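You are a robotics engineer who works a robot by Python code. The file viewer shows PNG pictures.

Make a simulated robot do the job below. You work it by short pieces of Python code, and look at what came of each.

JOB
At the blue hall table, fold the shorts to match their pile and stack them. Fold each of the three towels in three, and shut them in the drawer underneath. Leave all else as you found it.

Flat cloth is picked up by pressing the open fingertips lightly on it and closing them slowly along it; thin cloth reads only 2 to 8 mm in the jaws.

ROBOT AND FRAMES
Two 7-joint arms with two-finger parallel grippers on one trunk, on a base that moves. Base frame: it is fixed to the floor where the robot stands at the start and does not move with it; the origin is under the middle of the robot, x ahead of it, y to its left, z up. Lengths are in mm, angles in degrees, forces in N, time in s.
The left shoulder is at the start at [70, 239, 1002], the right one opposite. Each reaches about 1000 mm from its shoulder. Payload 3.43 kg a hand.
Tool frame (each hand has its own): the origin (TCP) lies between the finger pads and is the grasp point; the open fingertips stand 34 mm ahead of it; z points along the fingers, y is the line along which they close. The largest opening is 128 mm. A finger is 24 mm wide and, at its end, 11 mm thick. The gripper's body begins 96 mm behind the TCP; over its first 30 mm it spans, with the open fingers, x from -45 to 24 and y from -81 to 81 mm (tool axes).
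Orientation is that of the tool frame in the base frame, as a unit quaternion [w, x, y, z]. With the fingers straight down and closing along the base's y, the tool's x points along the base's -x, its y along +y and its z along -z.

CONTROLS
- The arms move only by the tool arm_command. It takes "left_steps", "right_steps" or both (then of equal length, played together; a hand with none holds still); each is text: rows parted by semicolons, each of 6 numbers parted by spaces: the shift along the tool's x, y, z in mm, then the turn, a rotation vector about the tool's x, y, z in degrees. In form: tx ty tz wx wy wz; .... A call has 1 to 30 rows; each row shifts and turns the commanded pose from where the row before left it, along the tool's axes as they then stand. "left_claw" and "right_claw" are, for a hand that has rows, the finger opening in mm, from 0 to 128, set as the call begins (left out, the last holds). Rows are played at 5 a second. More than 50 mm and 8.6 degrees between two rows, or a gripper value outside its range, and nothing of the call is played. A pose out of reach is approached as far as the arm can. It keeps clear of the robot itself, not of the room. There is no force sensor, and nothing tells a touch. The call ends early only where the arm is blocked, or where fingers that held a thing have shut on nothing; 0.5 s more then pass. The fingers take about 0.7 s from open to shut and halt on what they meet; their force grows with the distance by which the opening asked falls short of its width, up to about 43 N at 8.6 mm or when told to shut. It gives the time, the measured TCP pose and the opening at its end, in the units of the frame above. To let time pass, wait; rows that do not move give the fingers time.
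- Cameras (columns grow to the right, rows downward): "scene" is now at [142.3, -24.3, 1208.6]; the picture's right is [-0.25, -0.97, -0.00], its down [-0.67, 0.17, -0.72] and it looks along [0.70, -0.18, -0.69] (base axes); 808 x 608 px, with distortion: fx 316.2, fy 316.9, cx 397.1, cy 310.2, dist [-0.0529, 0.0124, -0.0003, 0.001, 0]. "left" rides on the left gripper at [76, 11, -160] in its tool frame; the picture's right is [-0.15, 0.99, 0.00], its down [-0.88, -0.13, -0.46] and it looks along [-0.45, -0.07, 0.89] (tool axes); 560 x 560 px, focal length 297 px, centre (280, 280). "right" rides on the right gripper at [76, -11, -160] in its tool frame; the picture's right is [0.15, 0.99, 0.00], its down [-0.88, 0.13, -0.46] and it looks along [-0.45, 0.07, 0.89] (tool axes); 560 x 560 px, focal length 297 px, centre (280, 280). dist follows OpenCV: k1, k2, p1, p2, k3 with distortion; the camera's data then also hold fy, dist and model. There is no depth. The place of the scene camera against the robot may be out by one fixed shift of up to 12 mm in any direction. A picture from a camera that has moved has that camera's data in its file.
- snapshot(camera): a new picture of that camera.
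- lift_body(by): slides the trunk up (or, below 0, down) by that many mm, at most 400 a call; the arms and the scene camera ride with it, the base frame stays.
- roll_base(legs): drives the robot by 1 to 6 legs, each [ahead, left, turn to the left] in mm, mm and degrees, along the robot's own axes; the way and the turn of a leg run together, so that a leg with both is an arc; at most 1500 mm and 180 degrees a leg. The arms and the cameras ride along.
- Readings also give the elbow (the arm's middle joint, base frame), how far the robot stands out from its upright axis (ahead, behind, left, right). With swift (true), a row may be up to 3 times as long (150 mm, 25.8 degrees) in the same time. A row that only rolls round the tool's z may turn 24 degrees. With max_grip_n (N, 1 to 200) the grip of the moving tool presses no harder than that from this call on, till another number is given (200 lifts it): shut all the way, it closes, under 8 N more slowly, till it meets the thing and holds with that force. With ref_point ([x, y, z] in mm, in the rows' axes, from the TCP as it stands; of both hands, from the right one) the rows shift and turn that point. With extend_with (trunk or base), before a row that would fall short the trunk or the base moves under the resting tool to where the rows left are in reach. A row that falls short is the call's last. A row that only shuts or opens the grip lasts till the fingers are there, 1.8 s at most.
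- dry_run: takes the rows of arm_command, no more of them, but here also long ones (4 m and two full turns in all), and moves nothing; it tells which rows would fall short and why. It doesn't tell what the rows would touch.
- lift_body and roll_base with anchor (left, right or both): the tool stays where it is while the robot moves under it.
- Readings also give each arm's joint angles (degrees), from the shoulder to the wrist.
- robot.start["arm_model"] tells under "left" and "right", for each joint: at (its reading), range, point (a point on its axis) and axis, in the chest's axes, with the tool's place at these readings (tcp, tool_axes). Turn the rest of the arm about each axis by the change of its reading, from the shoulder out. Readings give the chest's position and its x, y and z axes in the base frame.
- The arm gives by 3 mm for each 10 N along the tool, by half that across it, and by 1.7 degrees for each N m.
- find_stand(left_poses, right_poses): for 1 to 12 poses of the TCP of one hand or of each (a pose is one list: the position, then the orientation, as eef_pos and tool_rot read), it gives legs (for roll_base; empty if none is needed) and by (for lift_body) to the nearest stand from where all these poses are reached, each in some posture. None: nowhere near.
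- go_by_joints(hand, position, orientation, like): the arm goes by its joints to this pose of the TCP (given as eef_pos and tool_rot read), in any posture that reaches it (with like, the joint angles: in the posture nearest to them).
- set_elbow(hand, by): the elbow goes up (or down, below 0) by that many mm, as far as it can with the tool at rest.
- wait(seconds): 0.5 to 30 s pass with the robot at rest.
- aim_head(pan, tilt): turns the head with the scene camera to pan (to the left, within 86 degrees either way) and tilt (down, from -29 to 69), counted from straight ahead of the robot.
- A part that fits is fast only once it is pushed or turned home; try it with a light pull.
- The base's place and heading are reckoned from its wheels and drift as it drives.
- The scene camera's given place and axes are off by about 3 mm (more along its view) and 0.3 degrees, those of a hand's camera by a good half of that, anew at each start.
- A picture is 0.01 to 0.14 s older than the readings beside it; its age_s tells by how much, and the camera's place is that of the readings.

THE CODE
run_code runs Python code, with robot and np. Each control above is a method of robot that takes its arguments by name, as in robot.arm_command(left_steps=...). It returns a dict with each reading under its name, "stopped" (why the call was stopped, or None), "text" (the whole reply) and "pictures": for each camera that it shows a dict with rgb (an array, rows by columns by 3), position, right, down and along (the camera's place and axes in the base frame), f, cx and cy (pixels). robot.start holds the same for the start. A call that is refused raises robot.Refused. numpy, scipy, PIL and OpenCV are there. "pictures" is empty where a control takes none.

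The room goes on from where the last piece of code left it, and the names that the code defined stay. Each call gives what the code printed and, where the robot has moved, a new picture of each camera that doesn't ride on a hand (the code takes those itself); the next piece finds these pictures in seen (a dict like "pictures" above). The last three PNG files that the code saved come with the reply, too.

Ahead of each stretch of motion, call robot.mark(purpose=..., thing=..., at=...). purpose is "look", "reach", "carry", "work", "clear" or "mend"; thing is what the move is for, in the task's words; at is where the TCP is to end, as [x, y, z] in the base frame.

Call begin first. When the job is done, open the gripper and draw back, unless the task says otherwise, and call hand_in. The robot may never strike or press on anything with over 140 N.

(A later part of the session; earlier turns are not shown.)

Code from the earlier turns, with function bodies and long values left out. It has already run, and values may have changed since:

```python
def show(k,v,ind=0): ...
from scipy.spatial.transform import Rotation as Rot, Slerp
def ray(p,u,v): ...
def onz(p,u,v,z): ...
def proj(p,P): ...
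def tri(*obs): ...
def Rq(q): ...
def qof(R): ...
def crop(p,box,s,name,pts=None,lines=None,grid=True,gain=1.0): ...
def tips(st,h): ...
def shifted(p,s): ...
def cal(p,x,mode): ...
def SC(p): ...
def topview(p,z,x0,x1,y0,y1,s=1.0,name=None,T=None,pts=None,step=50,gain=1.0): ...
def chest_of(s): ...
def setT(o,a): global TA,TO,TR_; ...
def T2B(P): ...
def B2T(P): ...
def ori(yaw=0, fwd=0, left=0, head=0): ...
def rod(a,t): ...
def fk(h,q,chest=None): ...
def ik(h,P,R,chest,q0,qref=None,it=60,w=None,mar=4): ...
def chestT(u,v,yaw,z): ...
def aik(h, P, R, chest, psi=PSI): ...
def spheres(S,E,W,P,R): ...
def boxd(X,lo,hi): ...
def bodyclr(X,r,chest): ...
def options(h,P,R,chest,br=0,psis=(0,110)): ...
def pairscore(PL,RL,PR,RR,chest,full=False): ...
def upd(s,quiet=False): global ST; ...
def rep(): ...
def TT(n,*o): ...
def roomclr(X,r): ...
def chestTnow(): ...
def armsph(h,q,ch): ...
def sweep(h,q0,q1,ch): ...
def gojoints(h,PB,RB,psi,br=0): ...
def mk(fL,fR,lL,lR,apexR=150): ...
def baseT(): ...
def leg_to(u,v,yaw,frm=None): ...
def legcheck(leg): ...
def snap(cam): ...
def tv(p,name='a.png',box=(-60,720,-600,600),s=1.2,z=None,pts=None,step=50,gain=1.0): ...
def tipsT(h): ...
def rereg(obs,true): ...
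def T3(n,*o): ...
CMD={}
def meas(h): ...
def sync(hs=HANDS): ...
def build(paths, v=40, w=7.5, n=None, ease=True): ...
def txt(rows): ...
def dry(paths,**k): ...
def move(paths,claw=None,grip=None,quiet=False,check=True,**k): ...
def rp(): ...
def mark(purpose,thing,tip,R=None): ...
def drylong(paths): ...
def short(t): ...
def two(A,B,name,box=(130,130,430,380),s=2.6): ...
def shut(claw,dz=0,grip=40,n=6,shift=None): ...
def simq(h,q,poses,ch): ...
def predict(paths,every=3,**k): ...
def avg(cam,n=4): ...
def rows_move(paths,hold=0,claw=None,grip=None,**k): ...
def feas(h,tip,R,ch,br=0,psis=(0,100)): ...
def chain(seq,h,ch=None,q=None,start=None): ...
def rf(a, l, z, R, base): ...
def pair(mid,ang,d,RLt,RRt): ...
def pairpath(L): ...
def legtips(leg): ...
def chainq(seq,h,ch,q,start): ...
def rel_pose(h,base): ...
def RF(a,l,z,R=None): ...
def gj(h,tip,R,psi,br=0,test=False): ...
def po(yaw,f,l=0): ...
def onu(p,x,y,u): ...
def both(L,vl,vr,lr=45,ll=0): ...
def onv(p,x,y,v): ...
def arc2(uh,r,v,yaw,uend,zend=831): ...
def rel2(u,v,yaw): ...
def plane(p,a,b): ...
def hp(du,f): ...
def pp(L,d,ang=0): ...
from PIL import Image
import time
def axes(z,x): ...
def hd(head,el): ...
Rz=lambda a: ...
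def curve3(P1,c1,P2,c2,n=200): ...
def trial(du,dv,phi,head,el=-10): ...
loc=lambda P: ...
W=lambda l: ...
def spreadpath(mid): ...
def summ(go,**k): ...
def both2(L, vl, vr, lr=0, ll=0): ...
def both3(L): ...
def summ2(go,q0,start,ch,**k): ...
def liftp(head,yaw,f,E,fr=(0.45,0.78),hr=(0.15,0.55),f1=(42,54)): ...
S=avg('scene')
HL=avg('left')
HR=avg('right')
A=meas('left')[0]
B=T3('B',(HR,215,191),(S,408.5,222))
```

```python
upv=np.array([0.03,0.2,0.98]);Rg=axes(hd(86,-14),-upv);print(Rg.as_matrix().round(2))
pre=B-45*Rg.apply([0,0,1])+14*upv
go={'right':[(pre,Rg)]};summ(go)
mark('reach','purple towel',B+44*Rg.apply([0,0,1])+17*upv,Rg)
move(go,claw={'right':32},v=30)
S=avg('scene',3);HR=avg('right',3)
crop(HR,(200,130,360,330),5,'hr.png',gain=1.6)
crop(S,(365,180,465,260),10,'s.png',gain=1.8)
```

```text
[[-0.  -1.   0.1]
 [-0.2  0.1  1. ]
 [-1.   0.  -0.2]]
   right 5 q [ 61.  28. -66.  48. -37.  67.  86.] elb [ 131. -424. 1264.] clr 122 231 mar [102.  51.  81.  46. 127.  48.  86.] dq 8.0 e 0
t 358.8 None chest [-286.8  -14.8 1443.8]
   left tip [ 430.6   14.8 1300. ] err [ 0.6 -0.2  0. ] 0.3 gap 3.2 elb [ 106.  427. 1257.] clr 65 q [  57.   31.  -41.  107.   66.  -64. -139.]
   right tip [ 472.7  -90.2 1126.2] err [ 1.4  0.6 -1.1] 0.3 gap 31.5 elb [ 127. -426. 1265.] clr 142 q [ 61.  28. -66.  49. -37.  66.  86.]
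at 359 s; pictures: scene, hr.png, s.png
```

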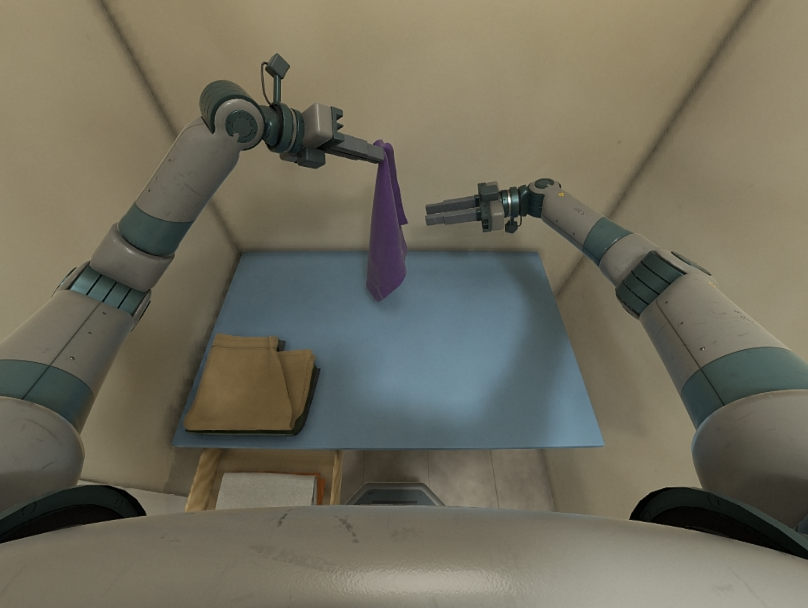

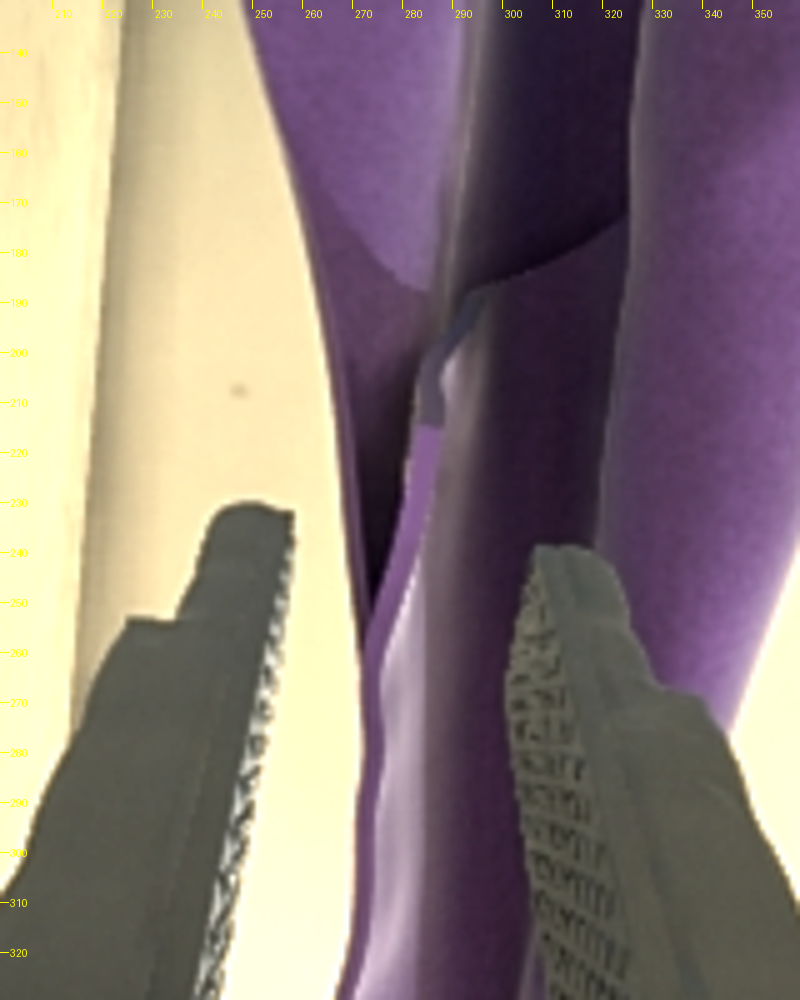

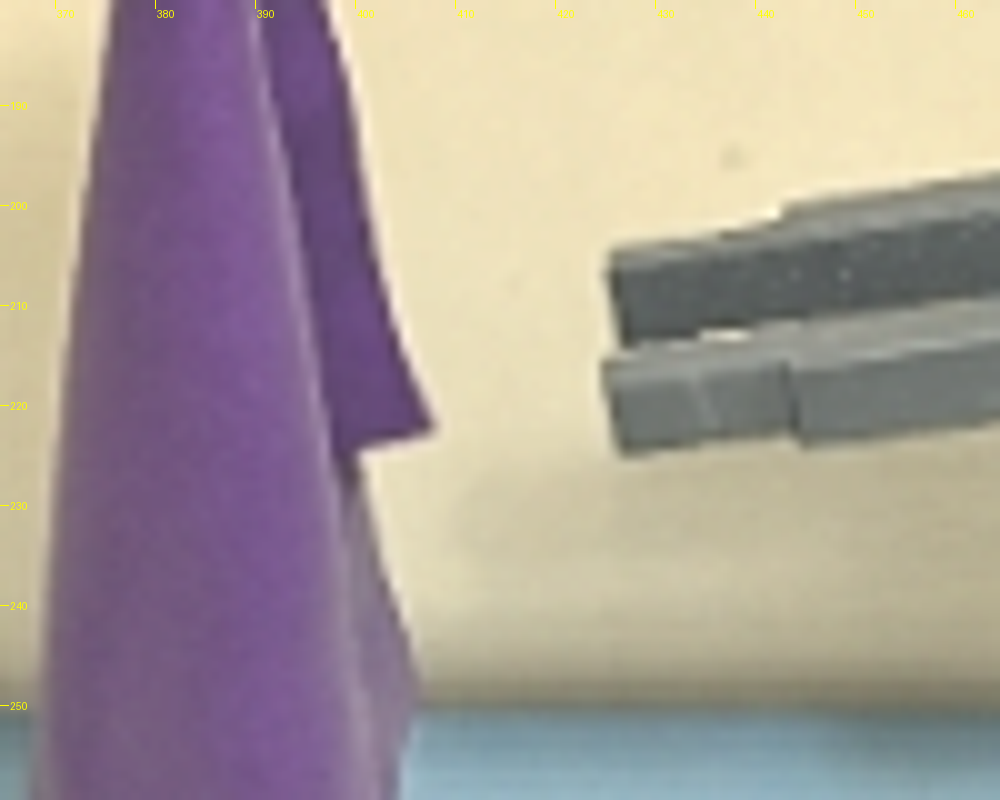

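```python
Sb=S;HRb=HR
S=avg('scene',3);HR=avg('right',3)
two(HRb,HR,'x.png',box=(230,150,340,290),s=6)
tp,Rr=meas('right');loc=lambda P:Rr.inv().apply(P-tp)
B=T3('B',(HR,285.5,214.5),(S,408,222.5));print('B in tool',loc(B).round(1))
E=curve3(HR,[(285,207),(286.5,200),(290,194)],S,[(408,222.5),(400.5,224),(394,226)]);print(loc(E).round())
E2=curve3(HR,[(283,228),(279,245),(275,260)],S,[(408,222.5),(404,212),(401,200),(399,188)]);print(loc(E2).round())
E3=curve3(HR,[(266,200),(261,178),(256,158),(249,132)],S,[(396,205),(400.5,226),(403,236),(406.5,247)]);print(loc(E3).round())
```

```text
B [ 472.9  -48.1 1101.4] [0.0, 0.0]
B in tool [14.   2.3 46.8]
(285, 207) [401. 224.] [ 475.  -30. 1095.] [0.0, 0.0]
(286.5, 200) [394. 226.] [ 474.  -13. 1089.] [0.1, 0.1]
(290, 194) [394. 226.] [ 474.  -13. 1085.] [3.0, 3.0]
[[16.  2. 66.]
 [18.  3. 84.]
 [21.  4. 85.]]
(283, 228) [407. 219.] [ 474.  -44. 1113.] [0.1, 0.1]
(279, 245) [404. 213.] [ 475.  -39. 1128.] [0.0, 0.0]
(275, 260) [403. 208.] [ 477.  -35. 1142.] [0.0, 0.0]
[[  2.   2.  48.]
 [-14.   1.  50.]
 [-29.  -1.  50.]]
(266, 200) [399. 221.] [ 492.  -26. 1091.] [0.0, 0.0]
(261, 178) [400. 225.] [ 498.  -29. 1074.] [0.0, 0.0]
(256, 158) [401. 228.] [ 504.  -31. 1059.] [0.1, 0.1]
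(249, 132) [402. 231.] [ 511.  -34. 1040.] [0.1, 0.1]
[[ 18. -15.  71.]
 [ 35. -22.  74.]
 [ 50. -28.  76.]
 [ 69. -36.  78.]]
at 363 s; pictures: x.png
```

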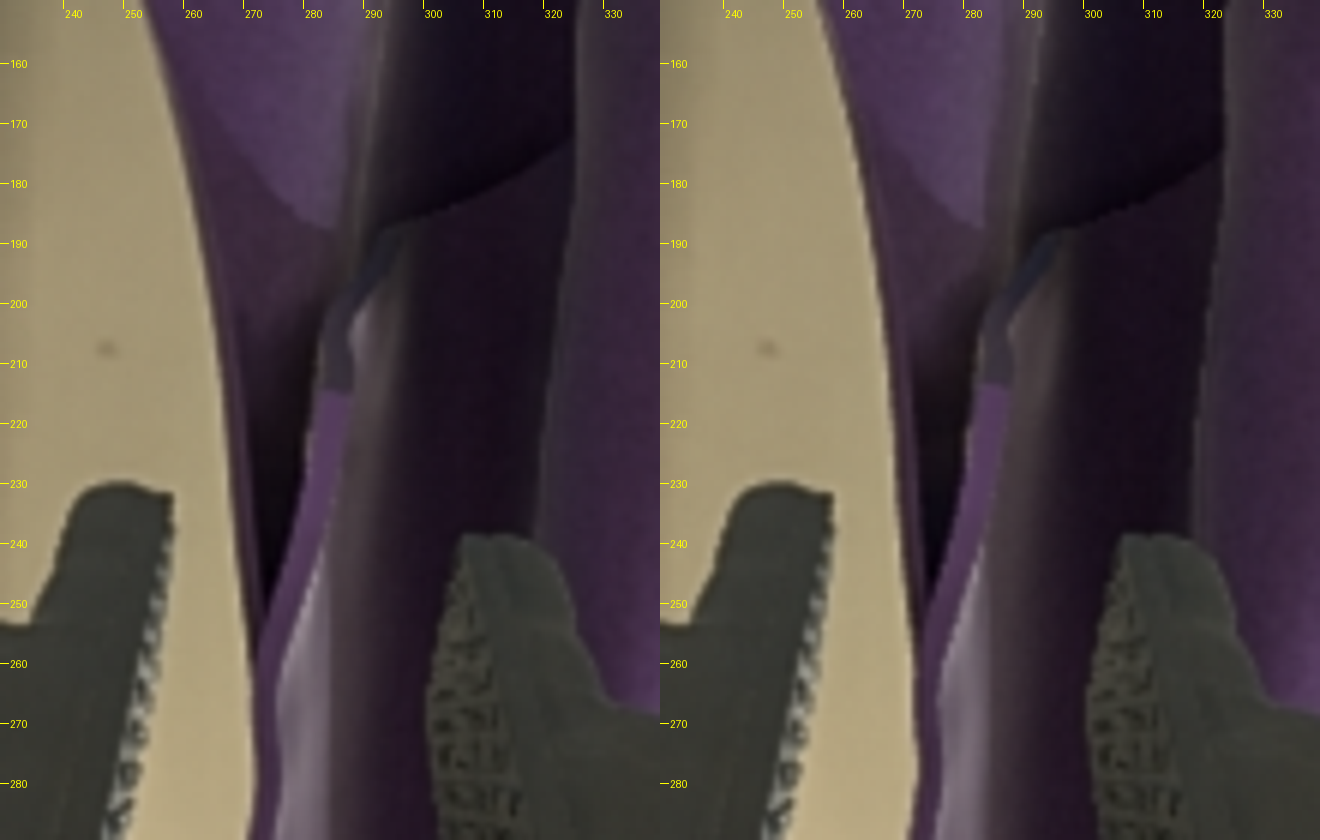

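```python
c,Rc=CMD['right'];off=Rc.inv().apply(tp-c);print(off.round(1))
W=lambda l:c+Rc.apply(l)
go={'right':[(W([0,4.5,40]),Rc),(W([0.5,7,59]),Rc),(W([1,13.5,67]),Rc),(W([2,15,93]),Rc)]}
mark('reach','purple towel',W([2,15,93]),Rc)
move(go,claw={'right':21},v=11)
HR=snap('right');S=snap('scene')
crop(HR,(200,150,360,330),5,'hr.png',gain=1.8)
crop(S,(365,180,465,260),10,'s.png',gain=1.8)
```

```text
[ 0.9 -1.3  1. ]
t 365.4 None chest [-286.4  -14.2 1443.8]
   left tip [ 431.    15.4 1299.7] err [ 1.   0.4 -0.3] 0.2 gap 3.2 elb [ 106.  427. 1257.] clr 65 q [  57.   31.  -41.  107.   66.  -64. -139.]
   right tip [ 463.8    1.  1102.2] err [ 1.2  1.3 -0.9] 0.3 gap 20.6 elb [ 135. -385. 1245.] clr 151 q [ 59.  22. -68.  52. -39.  58.  88.]
at 366 s; pictures: scene, hr.png, s.png
```

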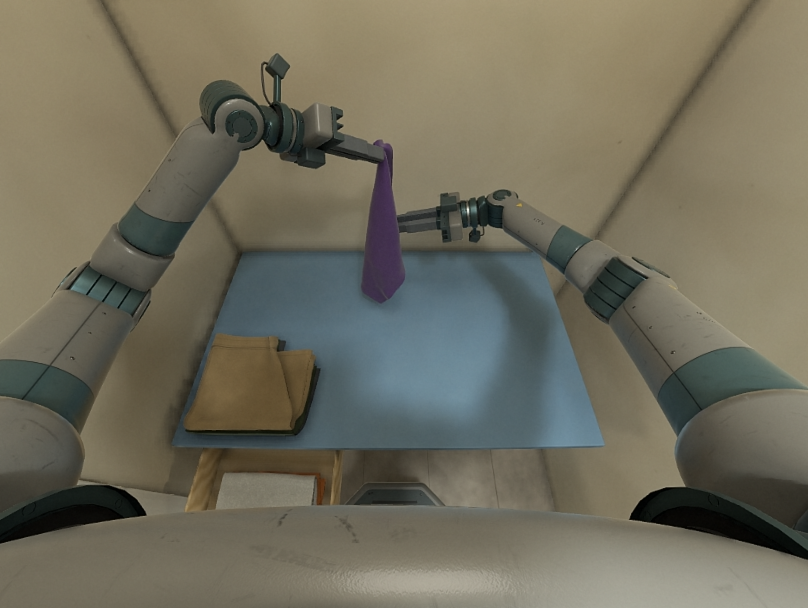

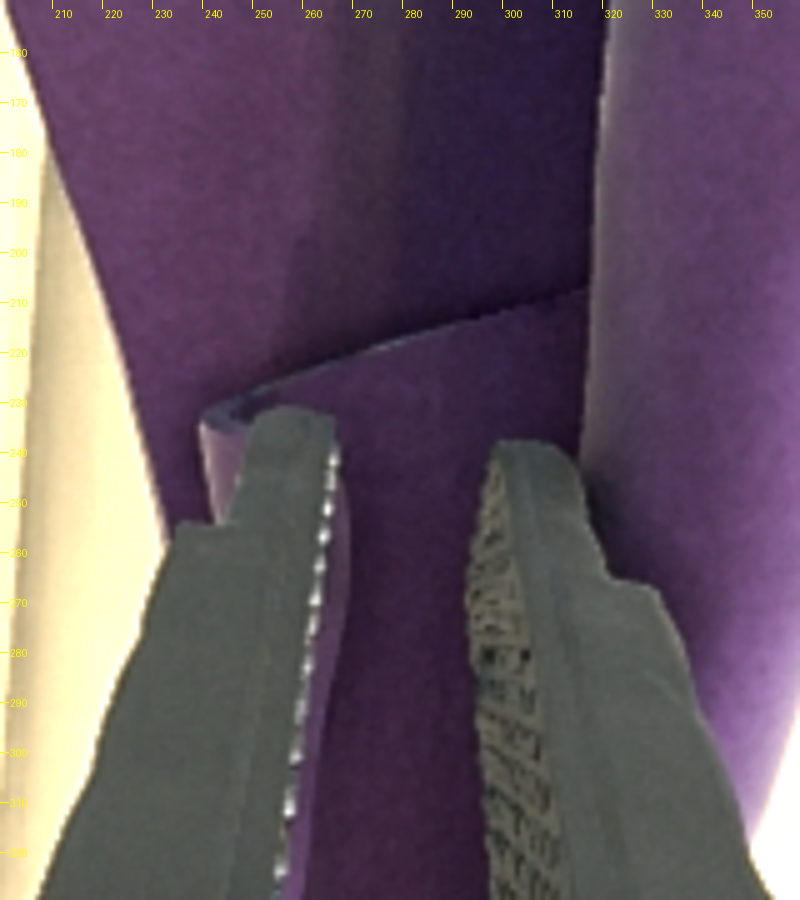

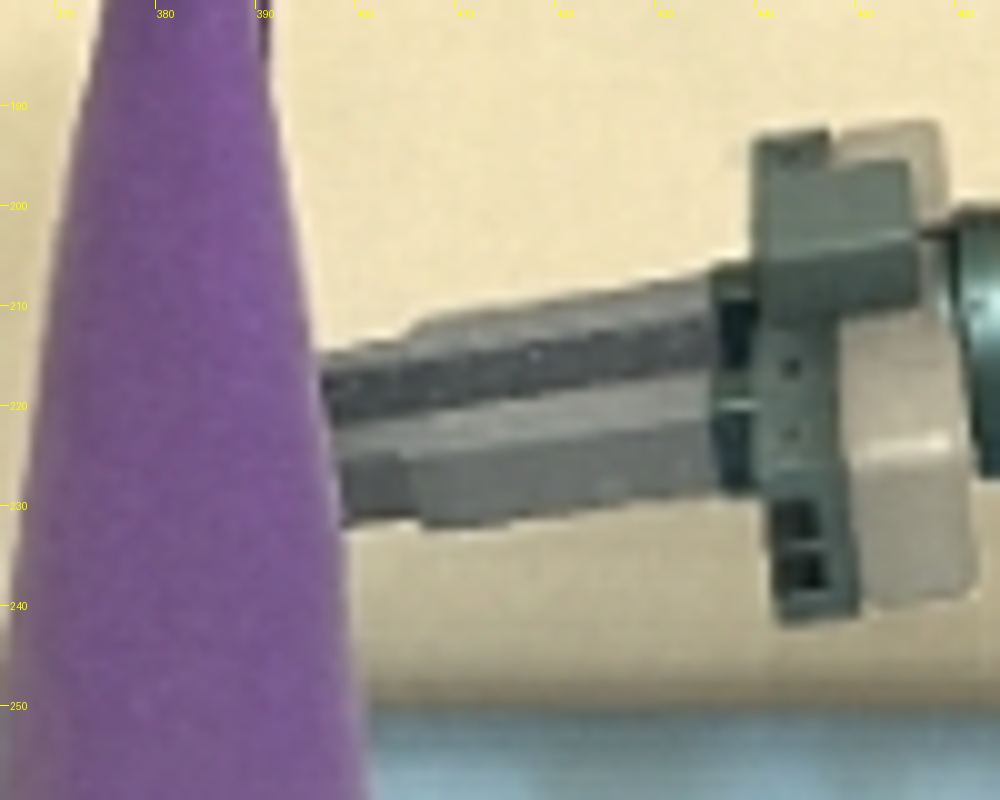

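```python
mark('mend','purple towel',W([0,2,22]),Rc)
move({'right':[(W([1,10,62]),Rc),(W([0,2,20]),Rc)]},v=20)
time.sleep(2.5)
Ha=snap('right');time.sleep(0.3);HR=snap('right');S=snap('scene')
a=crop(Ha,(220,150,340,300),6,'a.png',gain=1.8);b=crop(HR,(220,150,340,300),6,'a.png',gain=1.8);I=Image.new('RGB',(a.size[0]*2,a.size[1]));I.paste(a,(0,0));I.paste(b,(a.size[0],0));I.save('a.png')
crop(S,(365,180,465,260),10,'s.png',gain=1.8)
```

```text
t 367.0 None chest [-286.6  -14.8 1443.8]
   left tip [ 430.9   14.9 1299.7] err [ 0.9 -0.1 -0.3] 0.2 gap 3.2 elb [ 106.  427. 1257.] clr 65 q [  57.   31.  -41.  107.   66.  -64. -139.]
   right tip [ 471.6  -71.5 1121.5] err [ 0.9 -0.2 -1. ] 0.3 gap 20.6 elb [ 129. -419. 1261.] clr 143 q [ 60.  27. -66.  50. -37.  64.  87.]
at 370 s; pictures: scene, a.png, s.png
```

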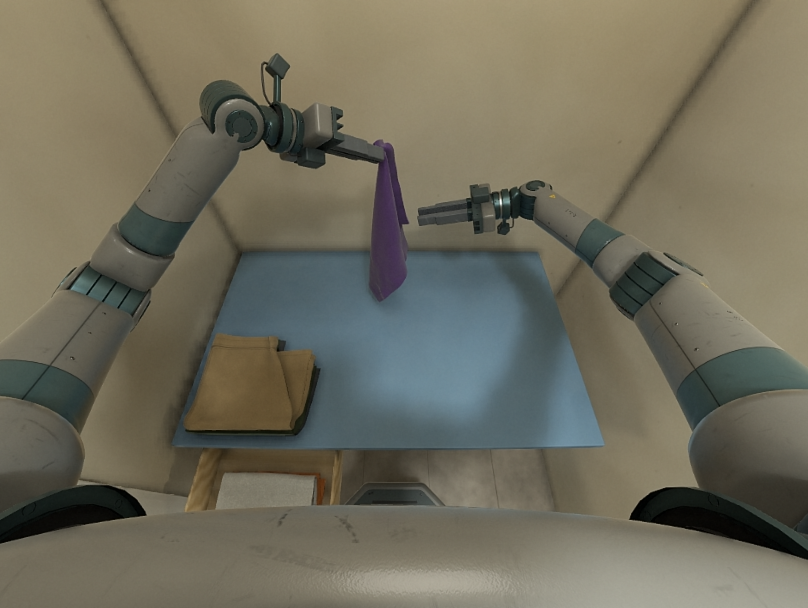

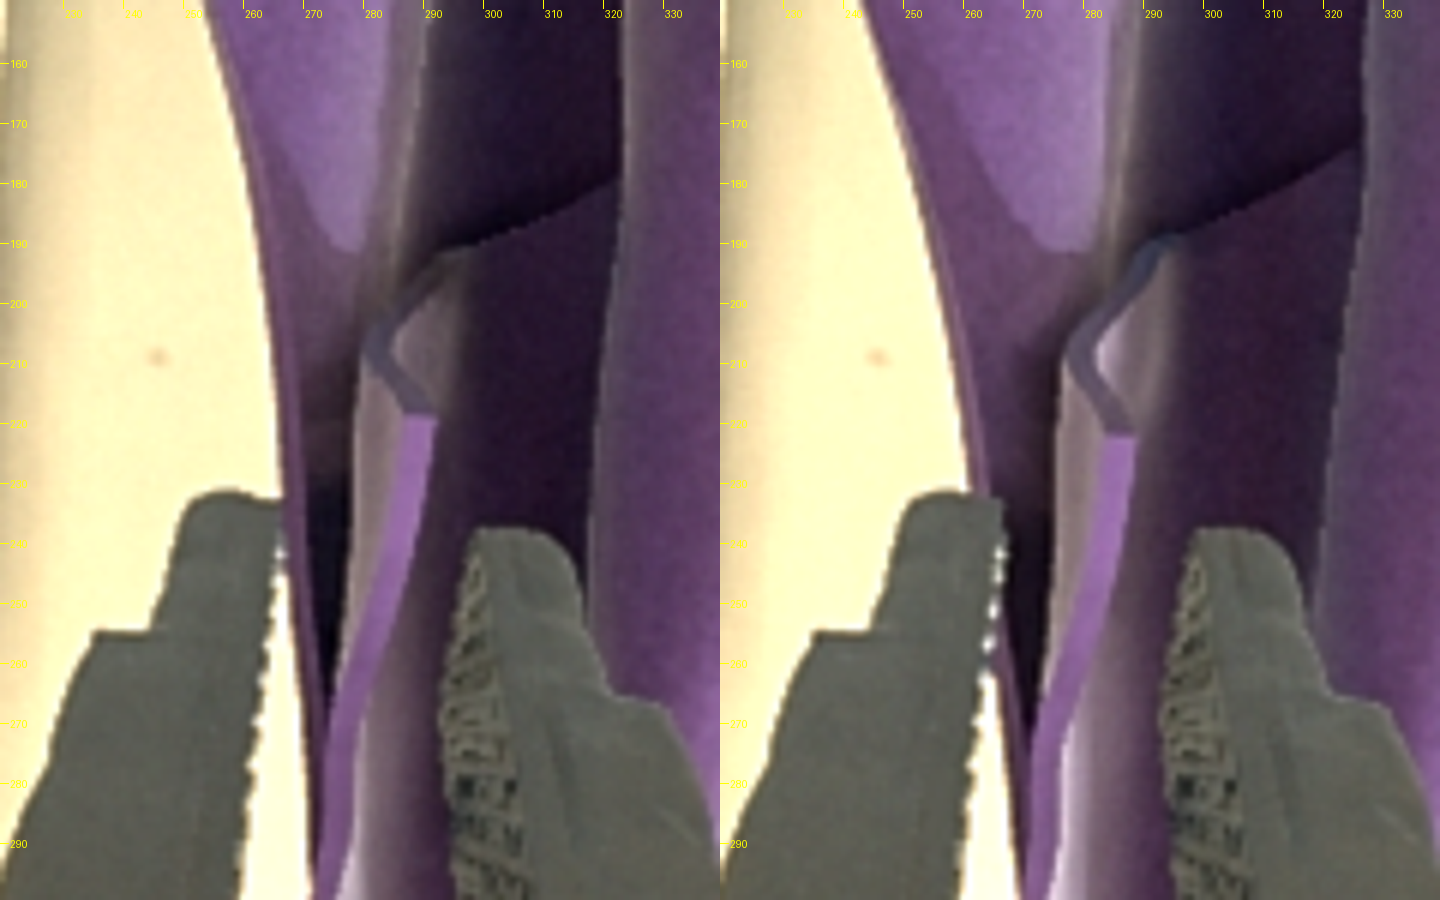

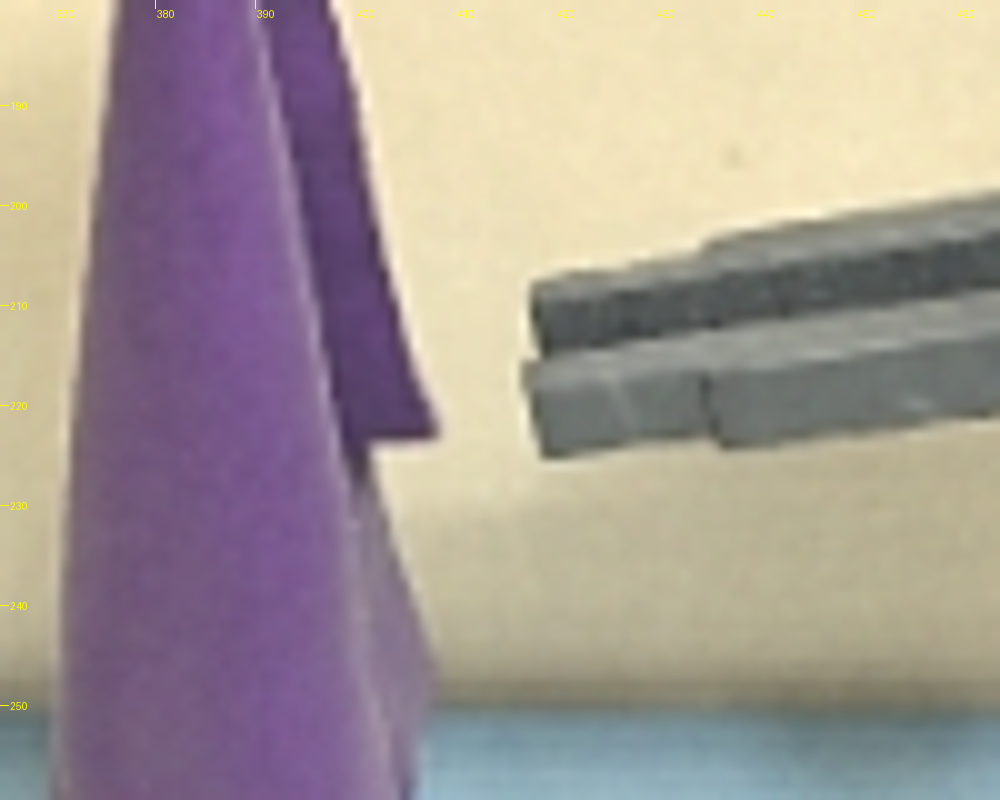

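```python
Hs=[]
for i in range(4): Hs.append(snap('right'));time.sleep(0.25)
S=avg('scene',2)
ims=[crop(h,(245,180,315,290),6,'a.png',gain=1.8) for h in Hs];I=Image.new('RGB',(ims[0].size[0]*4,ims[0].size[1]))
for i,a in enumerate(ims): I.paste(a,(i*a.size[0],0))
I.save('a.png')
crop(S,(385,195,435,245),12,'s.png',gain=1.8)
```

```text
at 374 s; pictures: a.png, s.png
```

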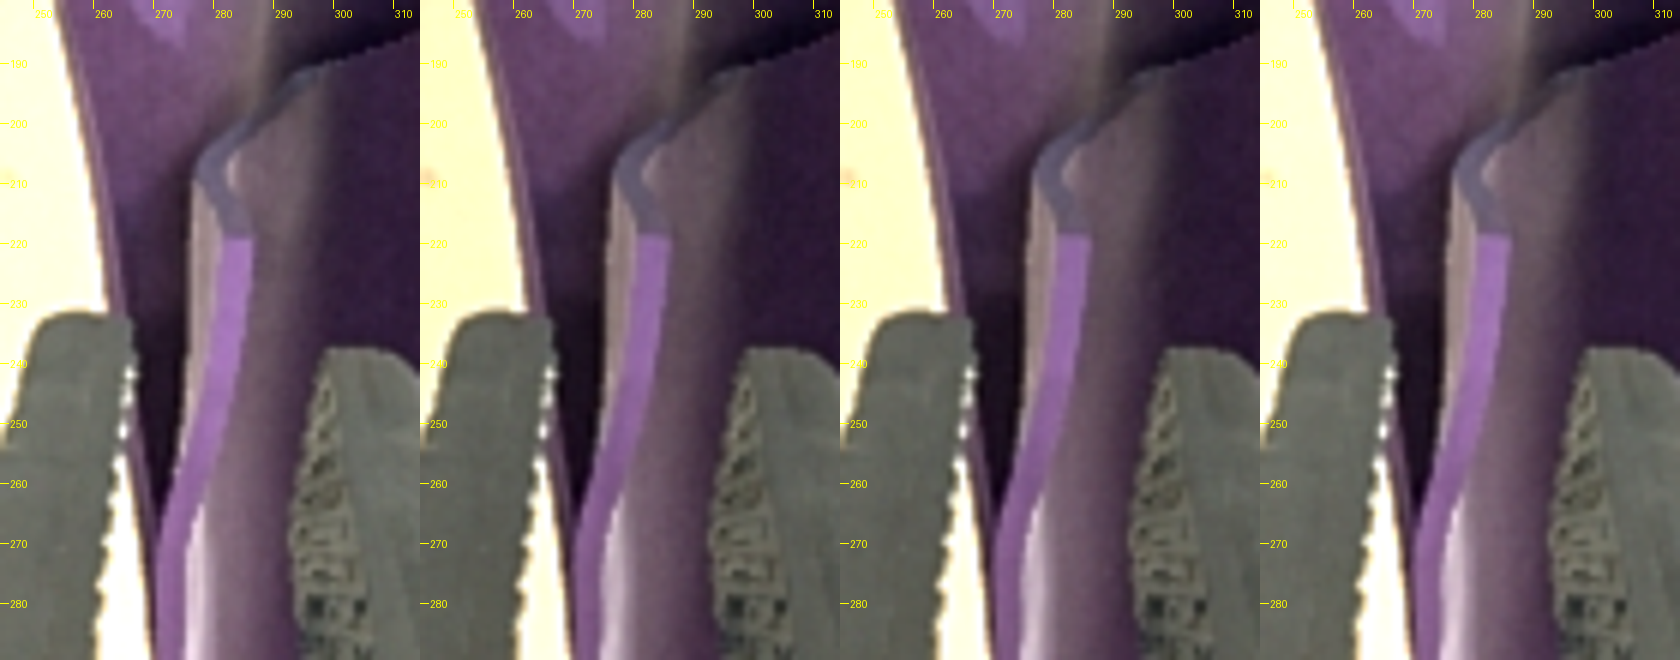

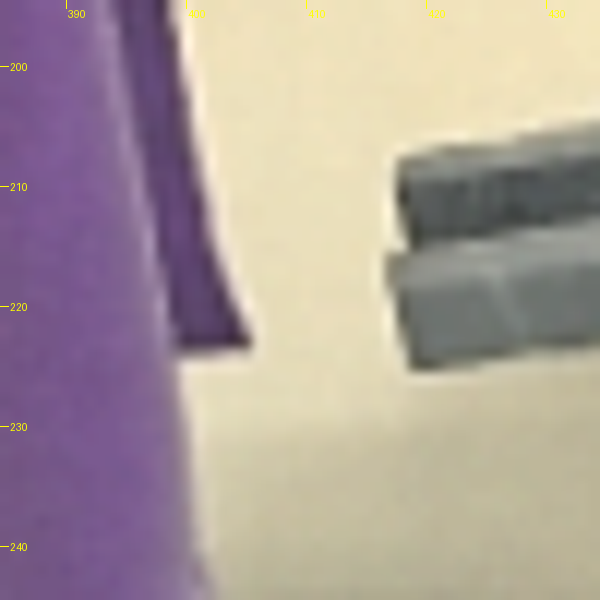

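```python
HR=Hs[-1];tp,Rr=meas('right');loc=lambda P:Rr.inv().apply(P-tp)
B=T3('B',(HR,283.5,219),(S,405.3,223.5));print('B in tool',loc(B).round(1))
def atz(x,y,z):
    o,d=ray(HR,x,y);o=loc(B2T(o));d=Rr.inv().apply(TR_.inv().apply(d));return (o+d*(z-o[2])/d[2]).round(1)
for x,y,z in[(281,219,33),(286,219,33),(278.5,245,35),(283,245,35),(276.5,209,54),(275.5,235,54),(286,199,68),(262,215,58),(266,240,56),(269,262,55)]:print((x,y),atz(x,y,z))
print('fingers',atz(266,235,0),atz(299,240,0))
```

```text
B [ 471.9  -41.3 1099.9] [0.8, 0.8]
B in tool [13.7  1.5 34.5]
(281, 219) [13.2 -1.  33. ]
(286, 219) [13.7  2.9 33. ]
(278.5, 245) [-9.   0.3 35. ]
(283, 245) [-8.5  3.9 35. ]
(276.5, 209) [15.3 -5.  54. ]
(275.5, 235) [-7.3 -2.7 54. ]
(286, 199) [21.7  2.3 68. ]
(262, 215) [  7.4 -16.5  58. ]
(266, 240) [-13.8 -10.3  56. ]
(269, 262) [-34.   -4.9  55. ]
fingers [  9.8 -10.9   0. ] [ 9.5 11.9  0. ]
at 374 s; pictures: none, as the robot has not moved
```

```python
c,Rc=CMD['right'];W=lambda l:c+Rc.apply(l)
mark('reach','purple towel',W([1.5,1,68]),Rc)
move({'right':[(W([1.5,1,68]),Rc)]},v=13)
HR=snap('right');S=snap('scene')
crop(HR,(220,170,340,320),6,'hr.png',gain=1.8)
crop(S,(375,190,445,250),10,'s.png',gain=1.8)
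```

```text
t 375.6 None chest [-286.5  -14.  1443.8]
   left tip [ 431.    15.5 1299.7] err [ 1.   0.5 -0.3] 0.2 gap 3.2 elb [ 106.  427. 1257.] clr 65 q [  57.   31.  -41.  107.   66.  -64. -139.]
   right tip [ 475.2   -5.2 1104. ] err [ 1.1  0.7 -0.6] 0.3 gap 20.6 elb [ 141. -375. 1250.] clr 139 q [ 60.  20. -67.  48. -38.  60.  86.]
at 376 s; pictures: scene, hr.png, s.png
```

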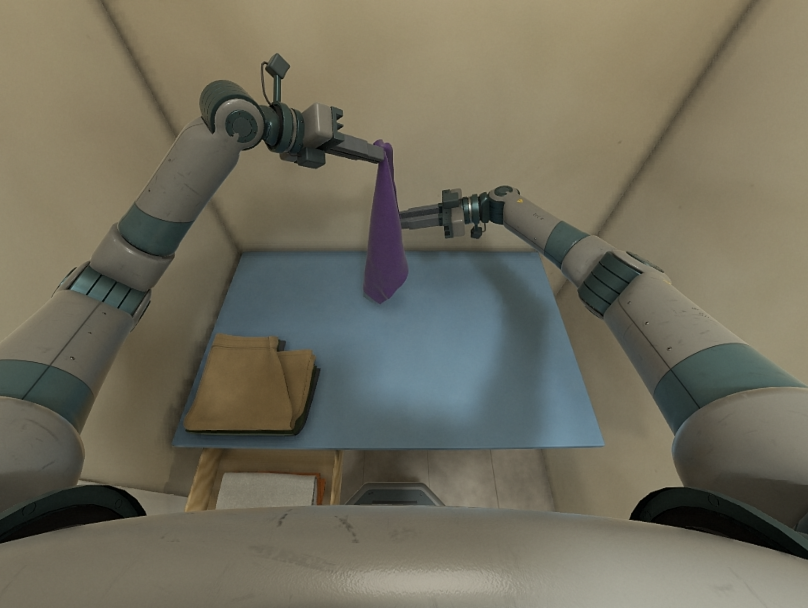

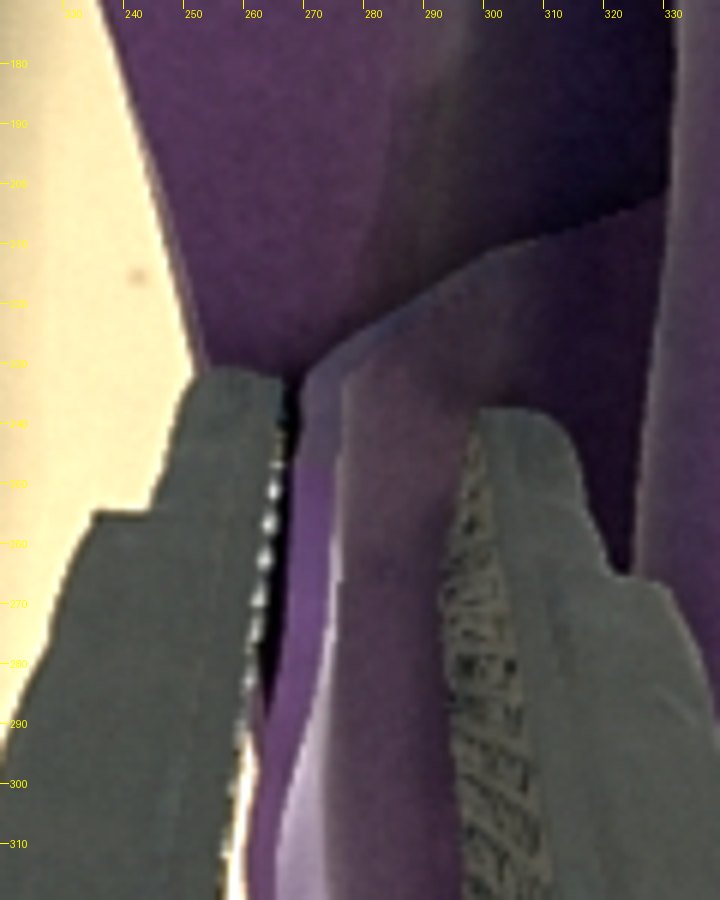

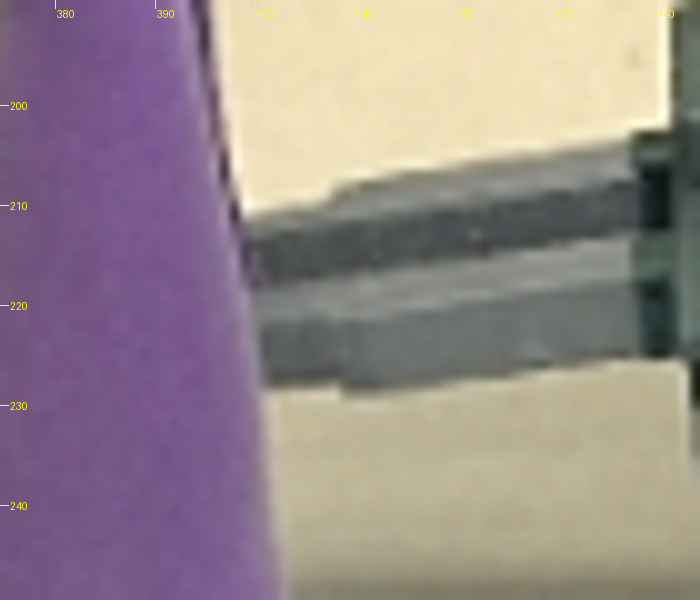

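```python
shut({'right':0},dz=0,grip=35,n=6,shift={'right':Rc.apply([0,-3,1])})
HR=avg('right',2);S=avg('scene',2);HL=avg('left',2)
crop(HR,(220,170,340,320),6,'hr.png',gain=1.8)
crop(S,(340,120,460,310),5,'s.png',gain=1.8)
print(np.linalg.norm(meas('left')[0]-meas('right')[0]))
```

```text
t 380.8 None chest [-286.4  -14.2 1443.8]
   left tip [ 431.    15.4 1299.7] err [ 1.   0.4 -0.3] 0.2 gap 3.2 elb [ 106.  427. 1257.] clr 64 q [  57.   31.  -41.  107.   66.  -64. -139.]
   right tip [ 478.2   -4.4 1104.1] err [ 0.9  0.7 -0.2] 0.4 gap 3.1 elb [ 143. -370. 1252.] clr 136 q [ 60.  20. -67.  46. -38.  61.  86.]
202.1506158131244
at 381 s; pictures: scene, hr.png, s.png
```

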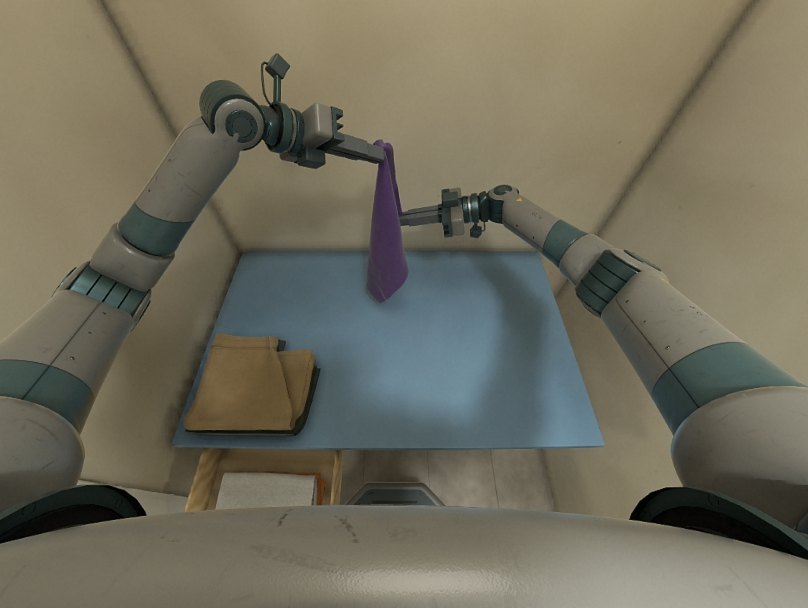

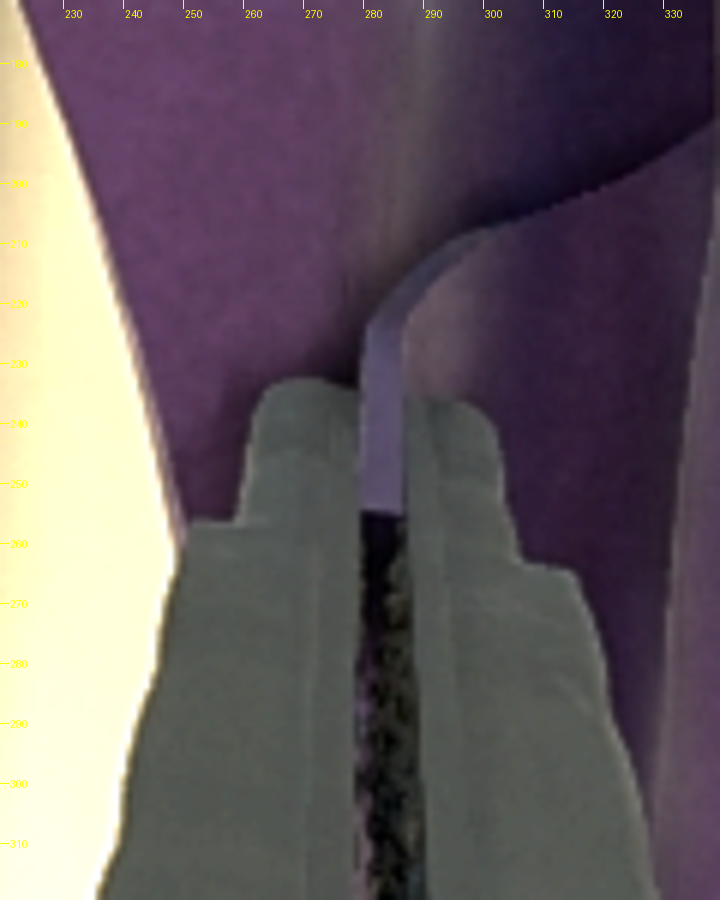

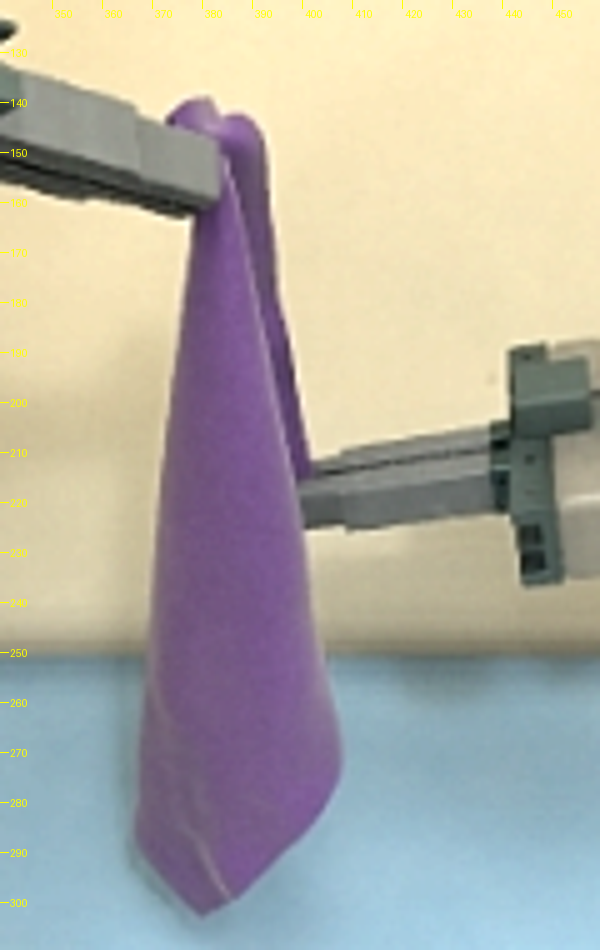

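```python
RLs=CMD['left'][1];RLe=po(-90,58,-20);sl=Slerp([0,1],Rot.concatenate([RLs,RLe]))
L=[([432,25,1295],sl(0.22)),([425,45,1282],sl(0.5)),([408,72,1268],sl(0.78)),([398,88,1258],RLe)]
mid=[([462,-35,1118],axes(hd(70,0),[0.1,-0.1,-1])),([435,-75,1150],axes(hd(42,18),[0.3,-0.5,-0.8])),([410,-100,1205],axes(hd(15,8),[0.2,-0.95,-0.2])),([398,-108,1258],po(90,58))]
go={'left':L,'right':mid};summ(go)
o=build(go);print(short(robot.dry_run(**{h+'_steps':txt(o[h][0][:30]) for h in o})['text']))
```

```text
left 24 q [ 37.  18. -24. 127.  24. -89. -58.] elb [  48.  347. 1131.] clr 67 166 mar [103.  41. 106.  17. 100.  26.  36.] dq 7.0 e 0
   right 24 q [  53.   22.  -53.  126.   10. -105.  -32.] elb [ 119. -388. 1217.] clr 146 118 mar [ 81.  39.  82.  16. 113.  10.  88.] dq 12.0 e 0
   dist [199, 194, 191, 187, 185, 183, 181, 180, 179, 178, 178, 178, 178, 178, 179, 181, 182, 183, 185, 187, 189, 192, 194, 196]
every row is in reach
at 383 s; pictures: scene
```

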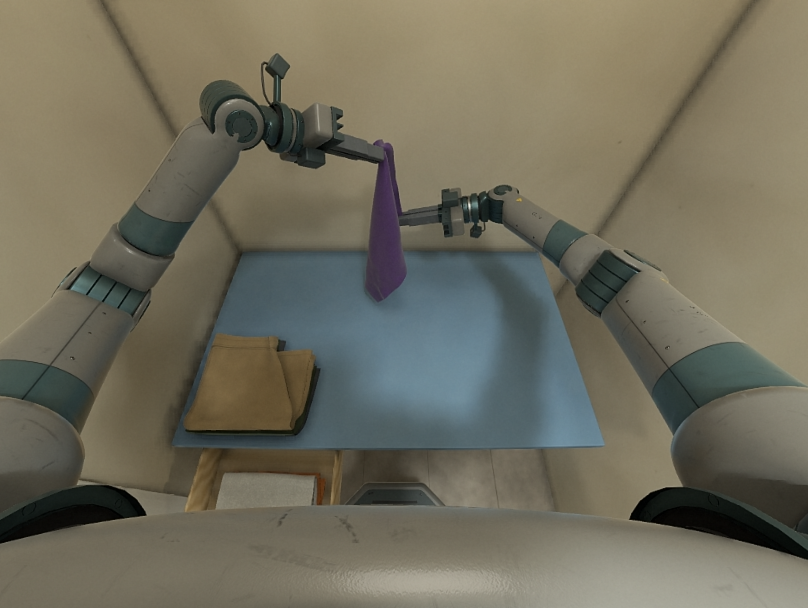

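```python
mark('work','purple towel',[398,-10,1258],po(90,58))
move(go)
```

```text
t 388.3 None chest [-287.9  -14.6 1443. ]
   left tip [ 398.6   87.8 1257.7] err [ 0.6 -0.2 -0.3] 0.3 gap 3.2 elb [  45.  349. 1133.] clr 143 q [ 37.  19. -25. 127.  24. -89. -58.]
   right tip [ 398.5 -107.5 1258.4] err [0.5 0.5 0.4] 0.3 gap 2.9 elb [ 117. -385. 1216.] clr 246 q [  53.   21.  -52.  126.    9. -105.  -33.]
at 388 s; pictures: scene
```

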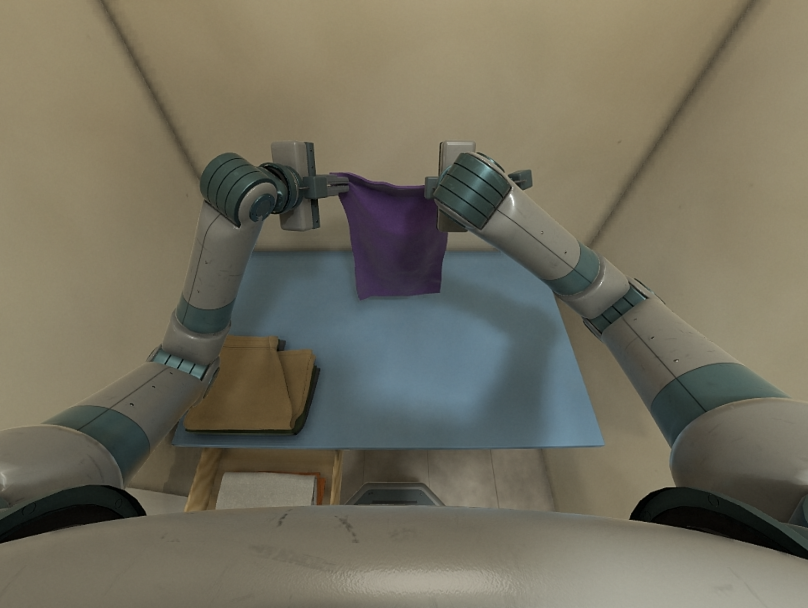

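```python
time.sleep(2.0)
S=snap('scene');HL=snap('left');HR=snap('right')
crop(S,(300,130,500,330),5,'s.png',gain=1.6)
a=crop(HL,(0,130,400,400),2.1,'h.png',gain=1.4);b=crop(HR,(160,130,560,400),2.1,'h.png',gain=1.4);I=Image.new('RGB',(a.size[0]*2,a.size[1]));I.paste(a,(0,0));I.paste(b,(a.size[0],0));I.save('h.png')
```

```text
at 390 s; pictures: s.png, h.png
```

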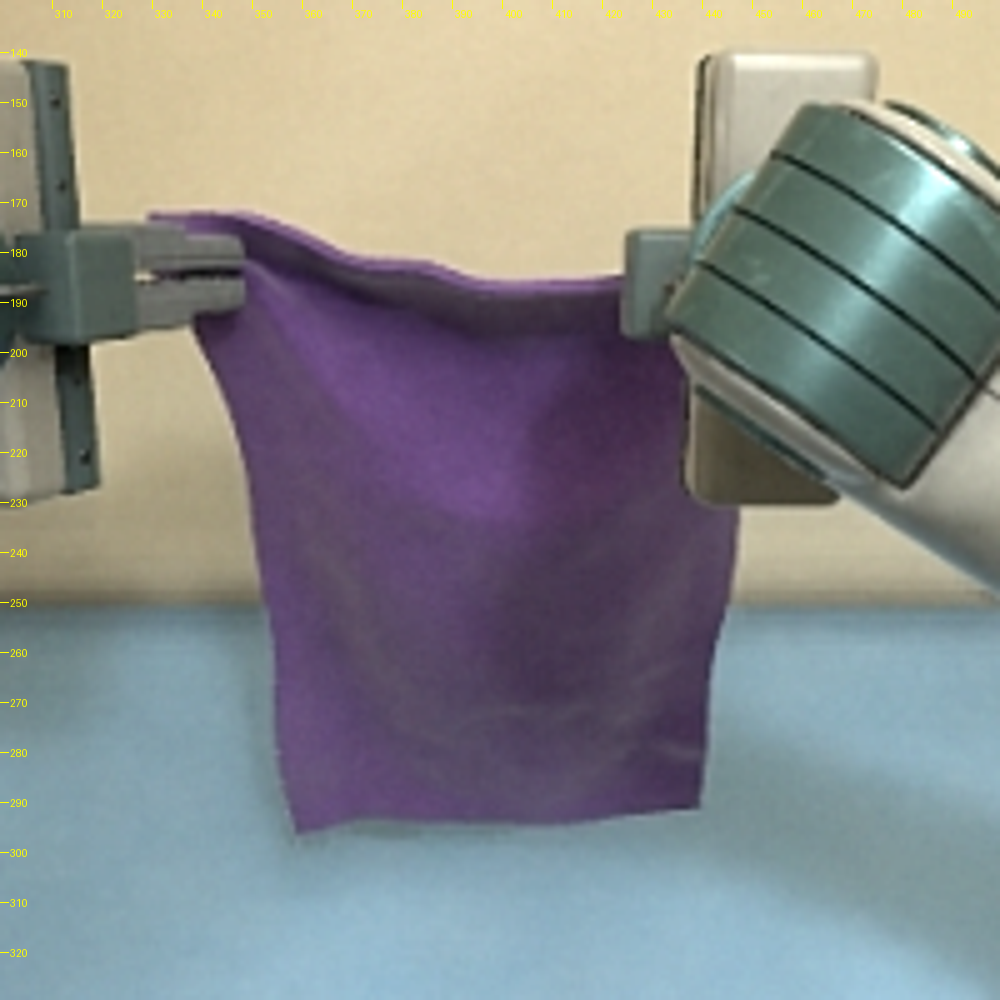

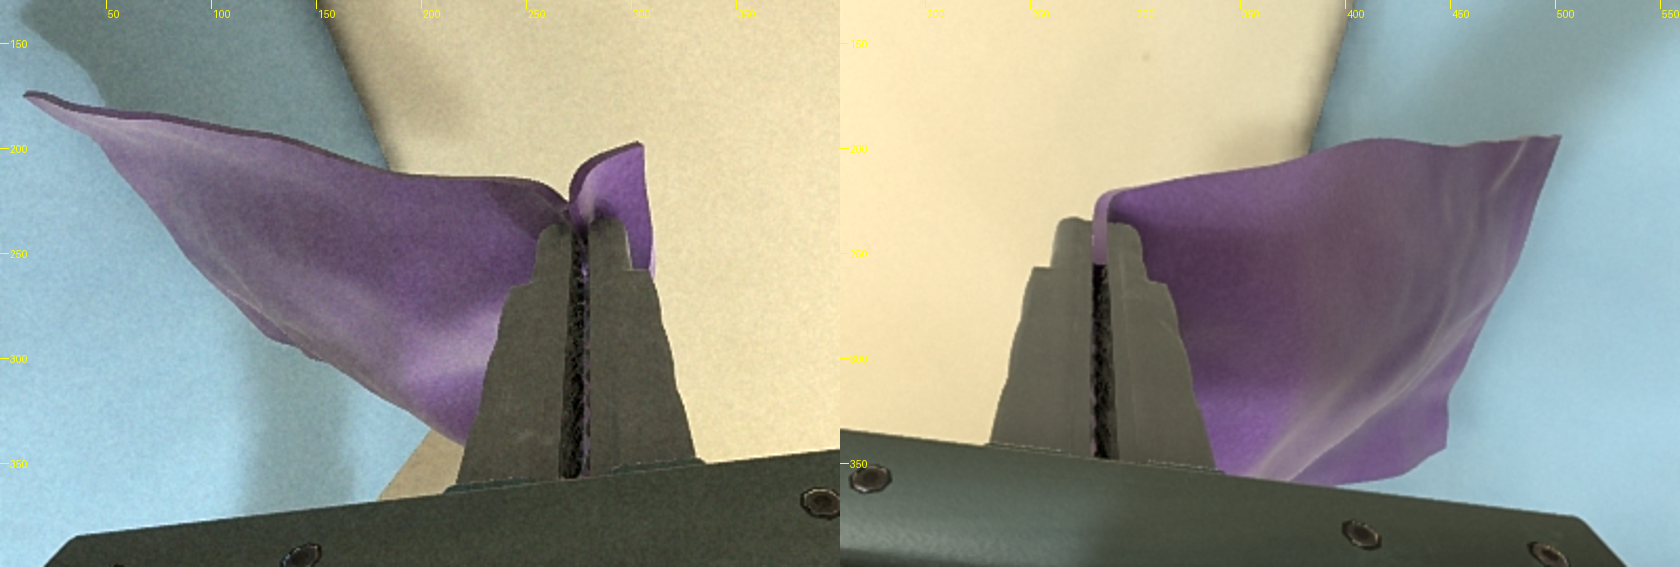

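```python
D=T3('left corner',(S,358.5,296),(HL,11,175));C=T3('right corner',(S,439,291),(HR,502,194))
T3('left top corner',(S,329,172.5),(HL,304,198))
print(np.linalg.norm(C-D))
def both4(L,ll=-20):
    return {'left':[([u+a,vl,z+b],po(-90,f,ll)) for u,z,f,a,b,vl,vr in L],'right':[([u-a,vr,z-b],po(90,f)) for u,z,f,a,b,vl,vr in L]}
```

```text
left corner [401.   94.4 885.6] [2.9, 2.9]
right corner [ 427.3 -148.   880.7] [0.5, 0.5]
left top corner [ 422.7  118.1 1267.7] [0.0, 0.0]
243.8148289930587
at 390 s; pictures: none, as the robot has not moved
```

```python
LY=[(412,1220,58,0,-2,90,-108),(402,1180,56,0,-3,92,-107),(356,1153,54,0,-3,92,-107),(255,1070,48,1,-2,92,-107),(168,993,42,2,-2,92,-107),(108,940,36,2,-2,92,-107)]
go=both4(LY);summ(go,v=30)
```

```text
left 17 q [-13.  26. -31. 137.   8. -71. -53.] elb [-283.  401. 1056.] clr 104 67 mar [ 53.  42. 116.   6. 140.  29. 112.] dq 4.0 e 0
   right 17 q [  16.   28.  -73.  136.  -12. -103.  -17.] elb [-103. -429. 1070.] clr 163 38 mar [ 82.  45.  74.   7. 152.  10. 139.] dq 4.0 e 0
   dist [196, 198, 199, 199, 199, 199, 199, 199, 199, 199, 199, 199, 199, 199, 199, 199, 199]
at 390 s; pictures: none, as the robot has not moved
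```

```python
mark('work','purple towel',[108,-8,940],po(90,36))
move(go,v=30)
S=avg('scene',3);HL=avg('left',3);HR=avg('right',3)
tv(S,'t.png',box=(20,500,-260,220),s=2,z=802,step=20,gain=1.5)
a=crop(HL,(180,80,460,340),3,'h.png',gain=1.4);b=crop(HR,(110,80,390,340),3,'h.png',gain=1.4);I=Image.new('RGB',(a.size[0]*2,a.size[1]));I.paste(a,(0,0));I.paste(b,(a.size[0],0));I.save('h.png')
```

```text
t 394.2 None chest [-291.2  -14.4 1444.5]
   left tip [110.8  92.2 937.3] err [ 0.8  0.2 -0.7] 0.3 gap 3.2 elb [-288.  396. 1056.] clr 127 q [-13.  26. -31. 136.   8. -71. -55.]
   right tip [ 106.2 -106.7  943.3] err [0.2 0.3 1.3] 0.3 gap 2.9 elb [-102. -429. 1072.] clr 165 q [  16.   28.  -73.  136.  -11. -103.  -17.]
at 394 s; pictures: scene, t.png, h.png
```

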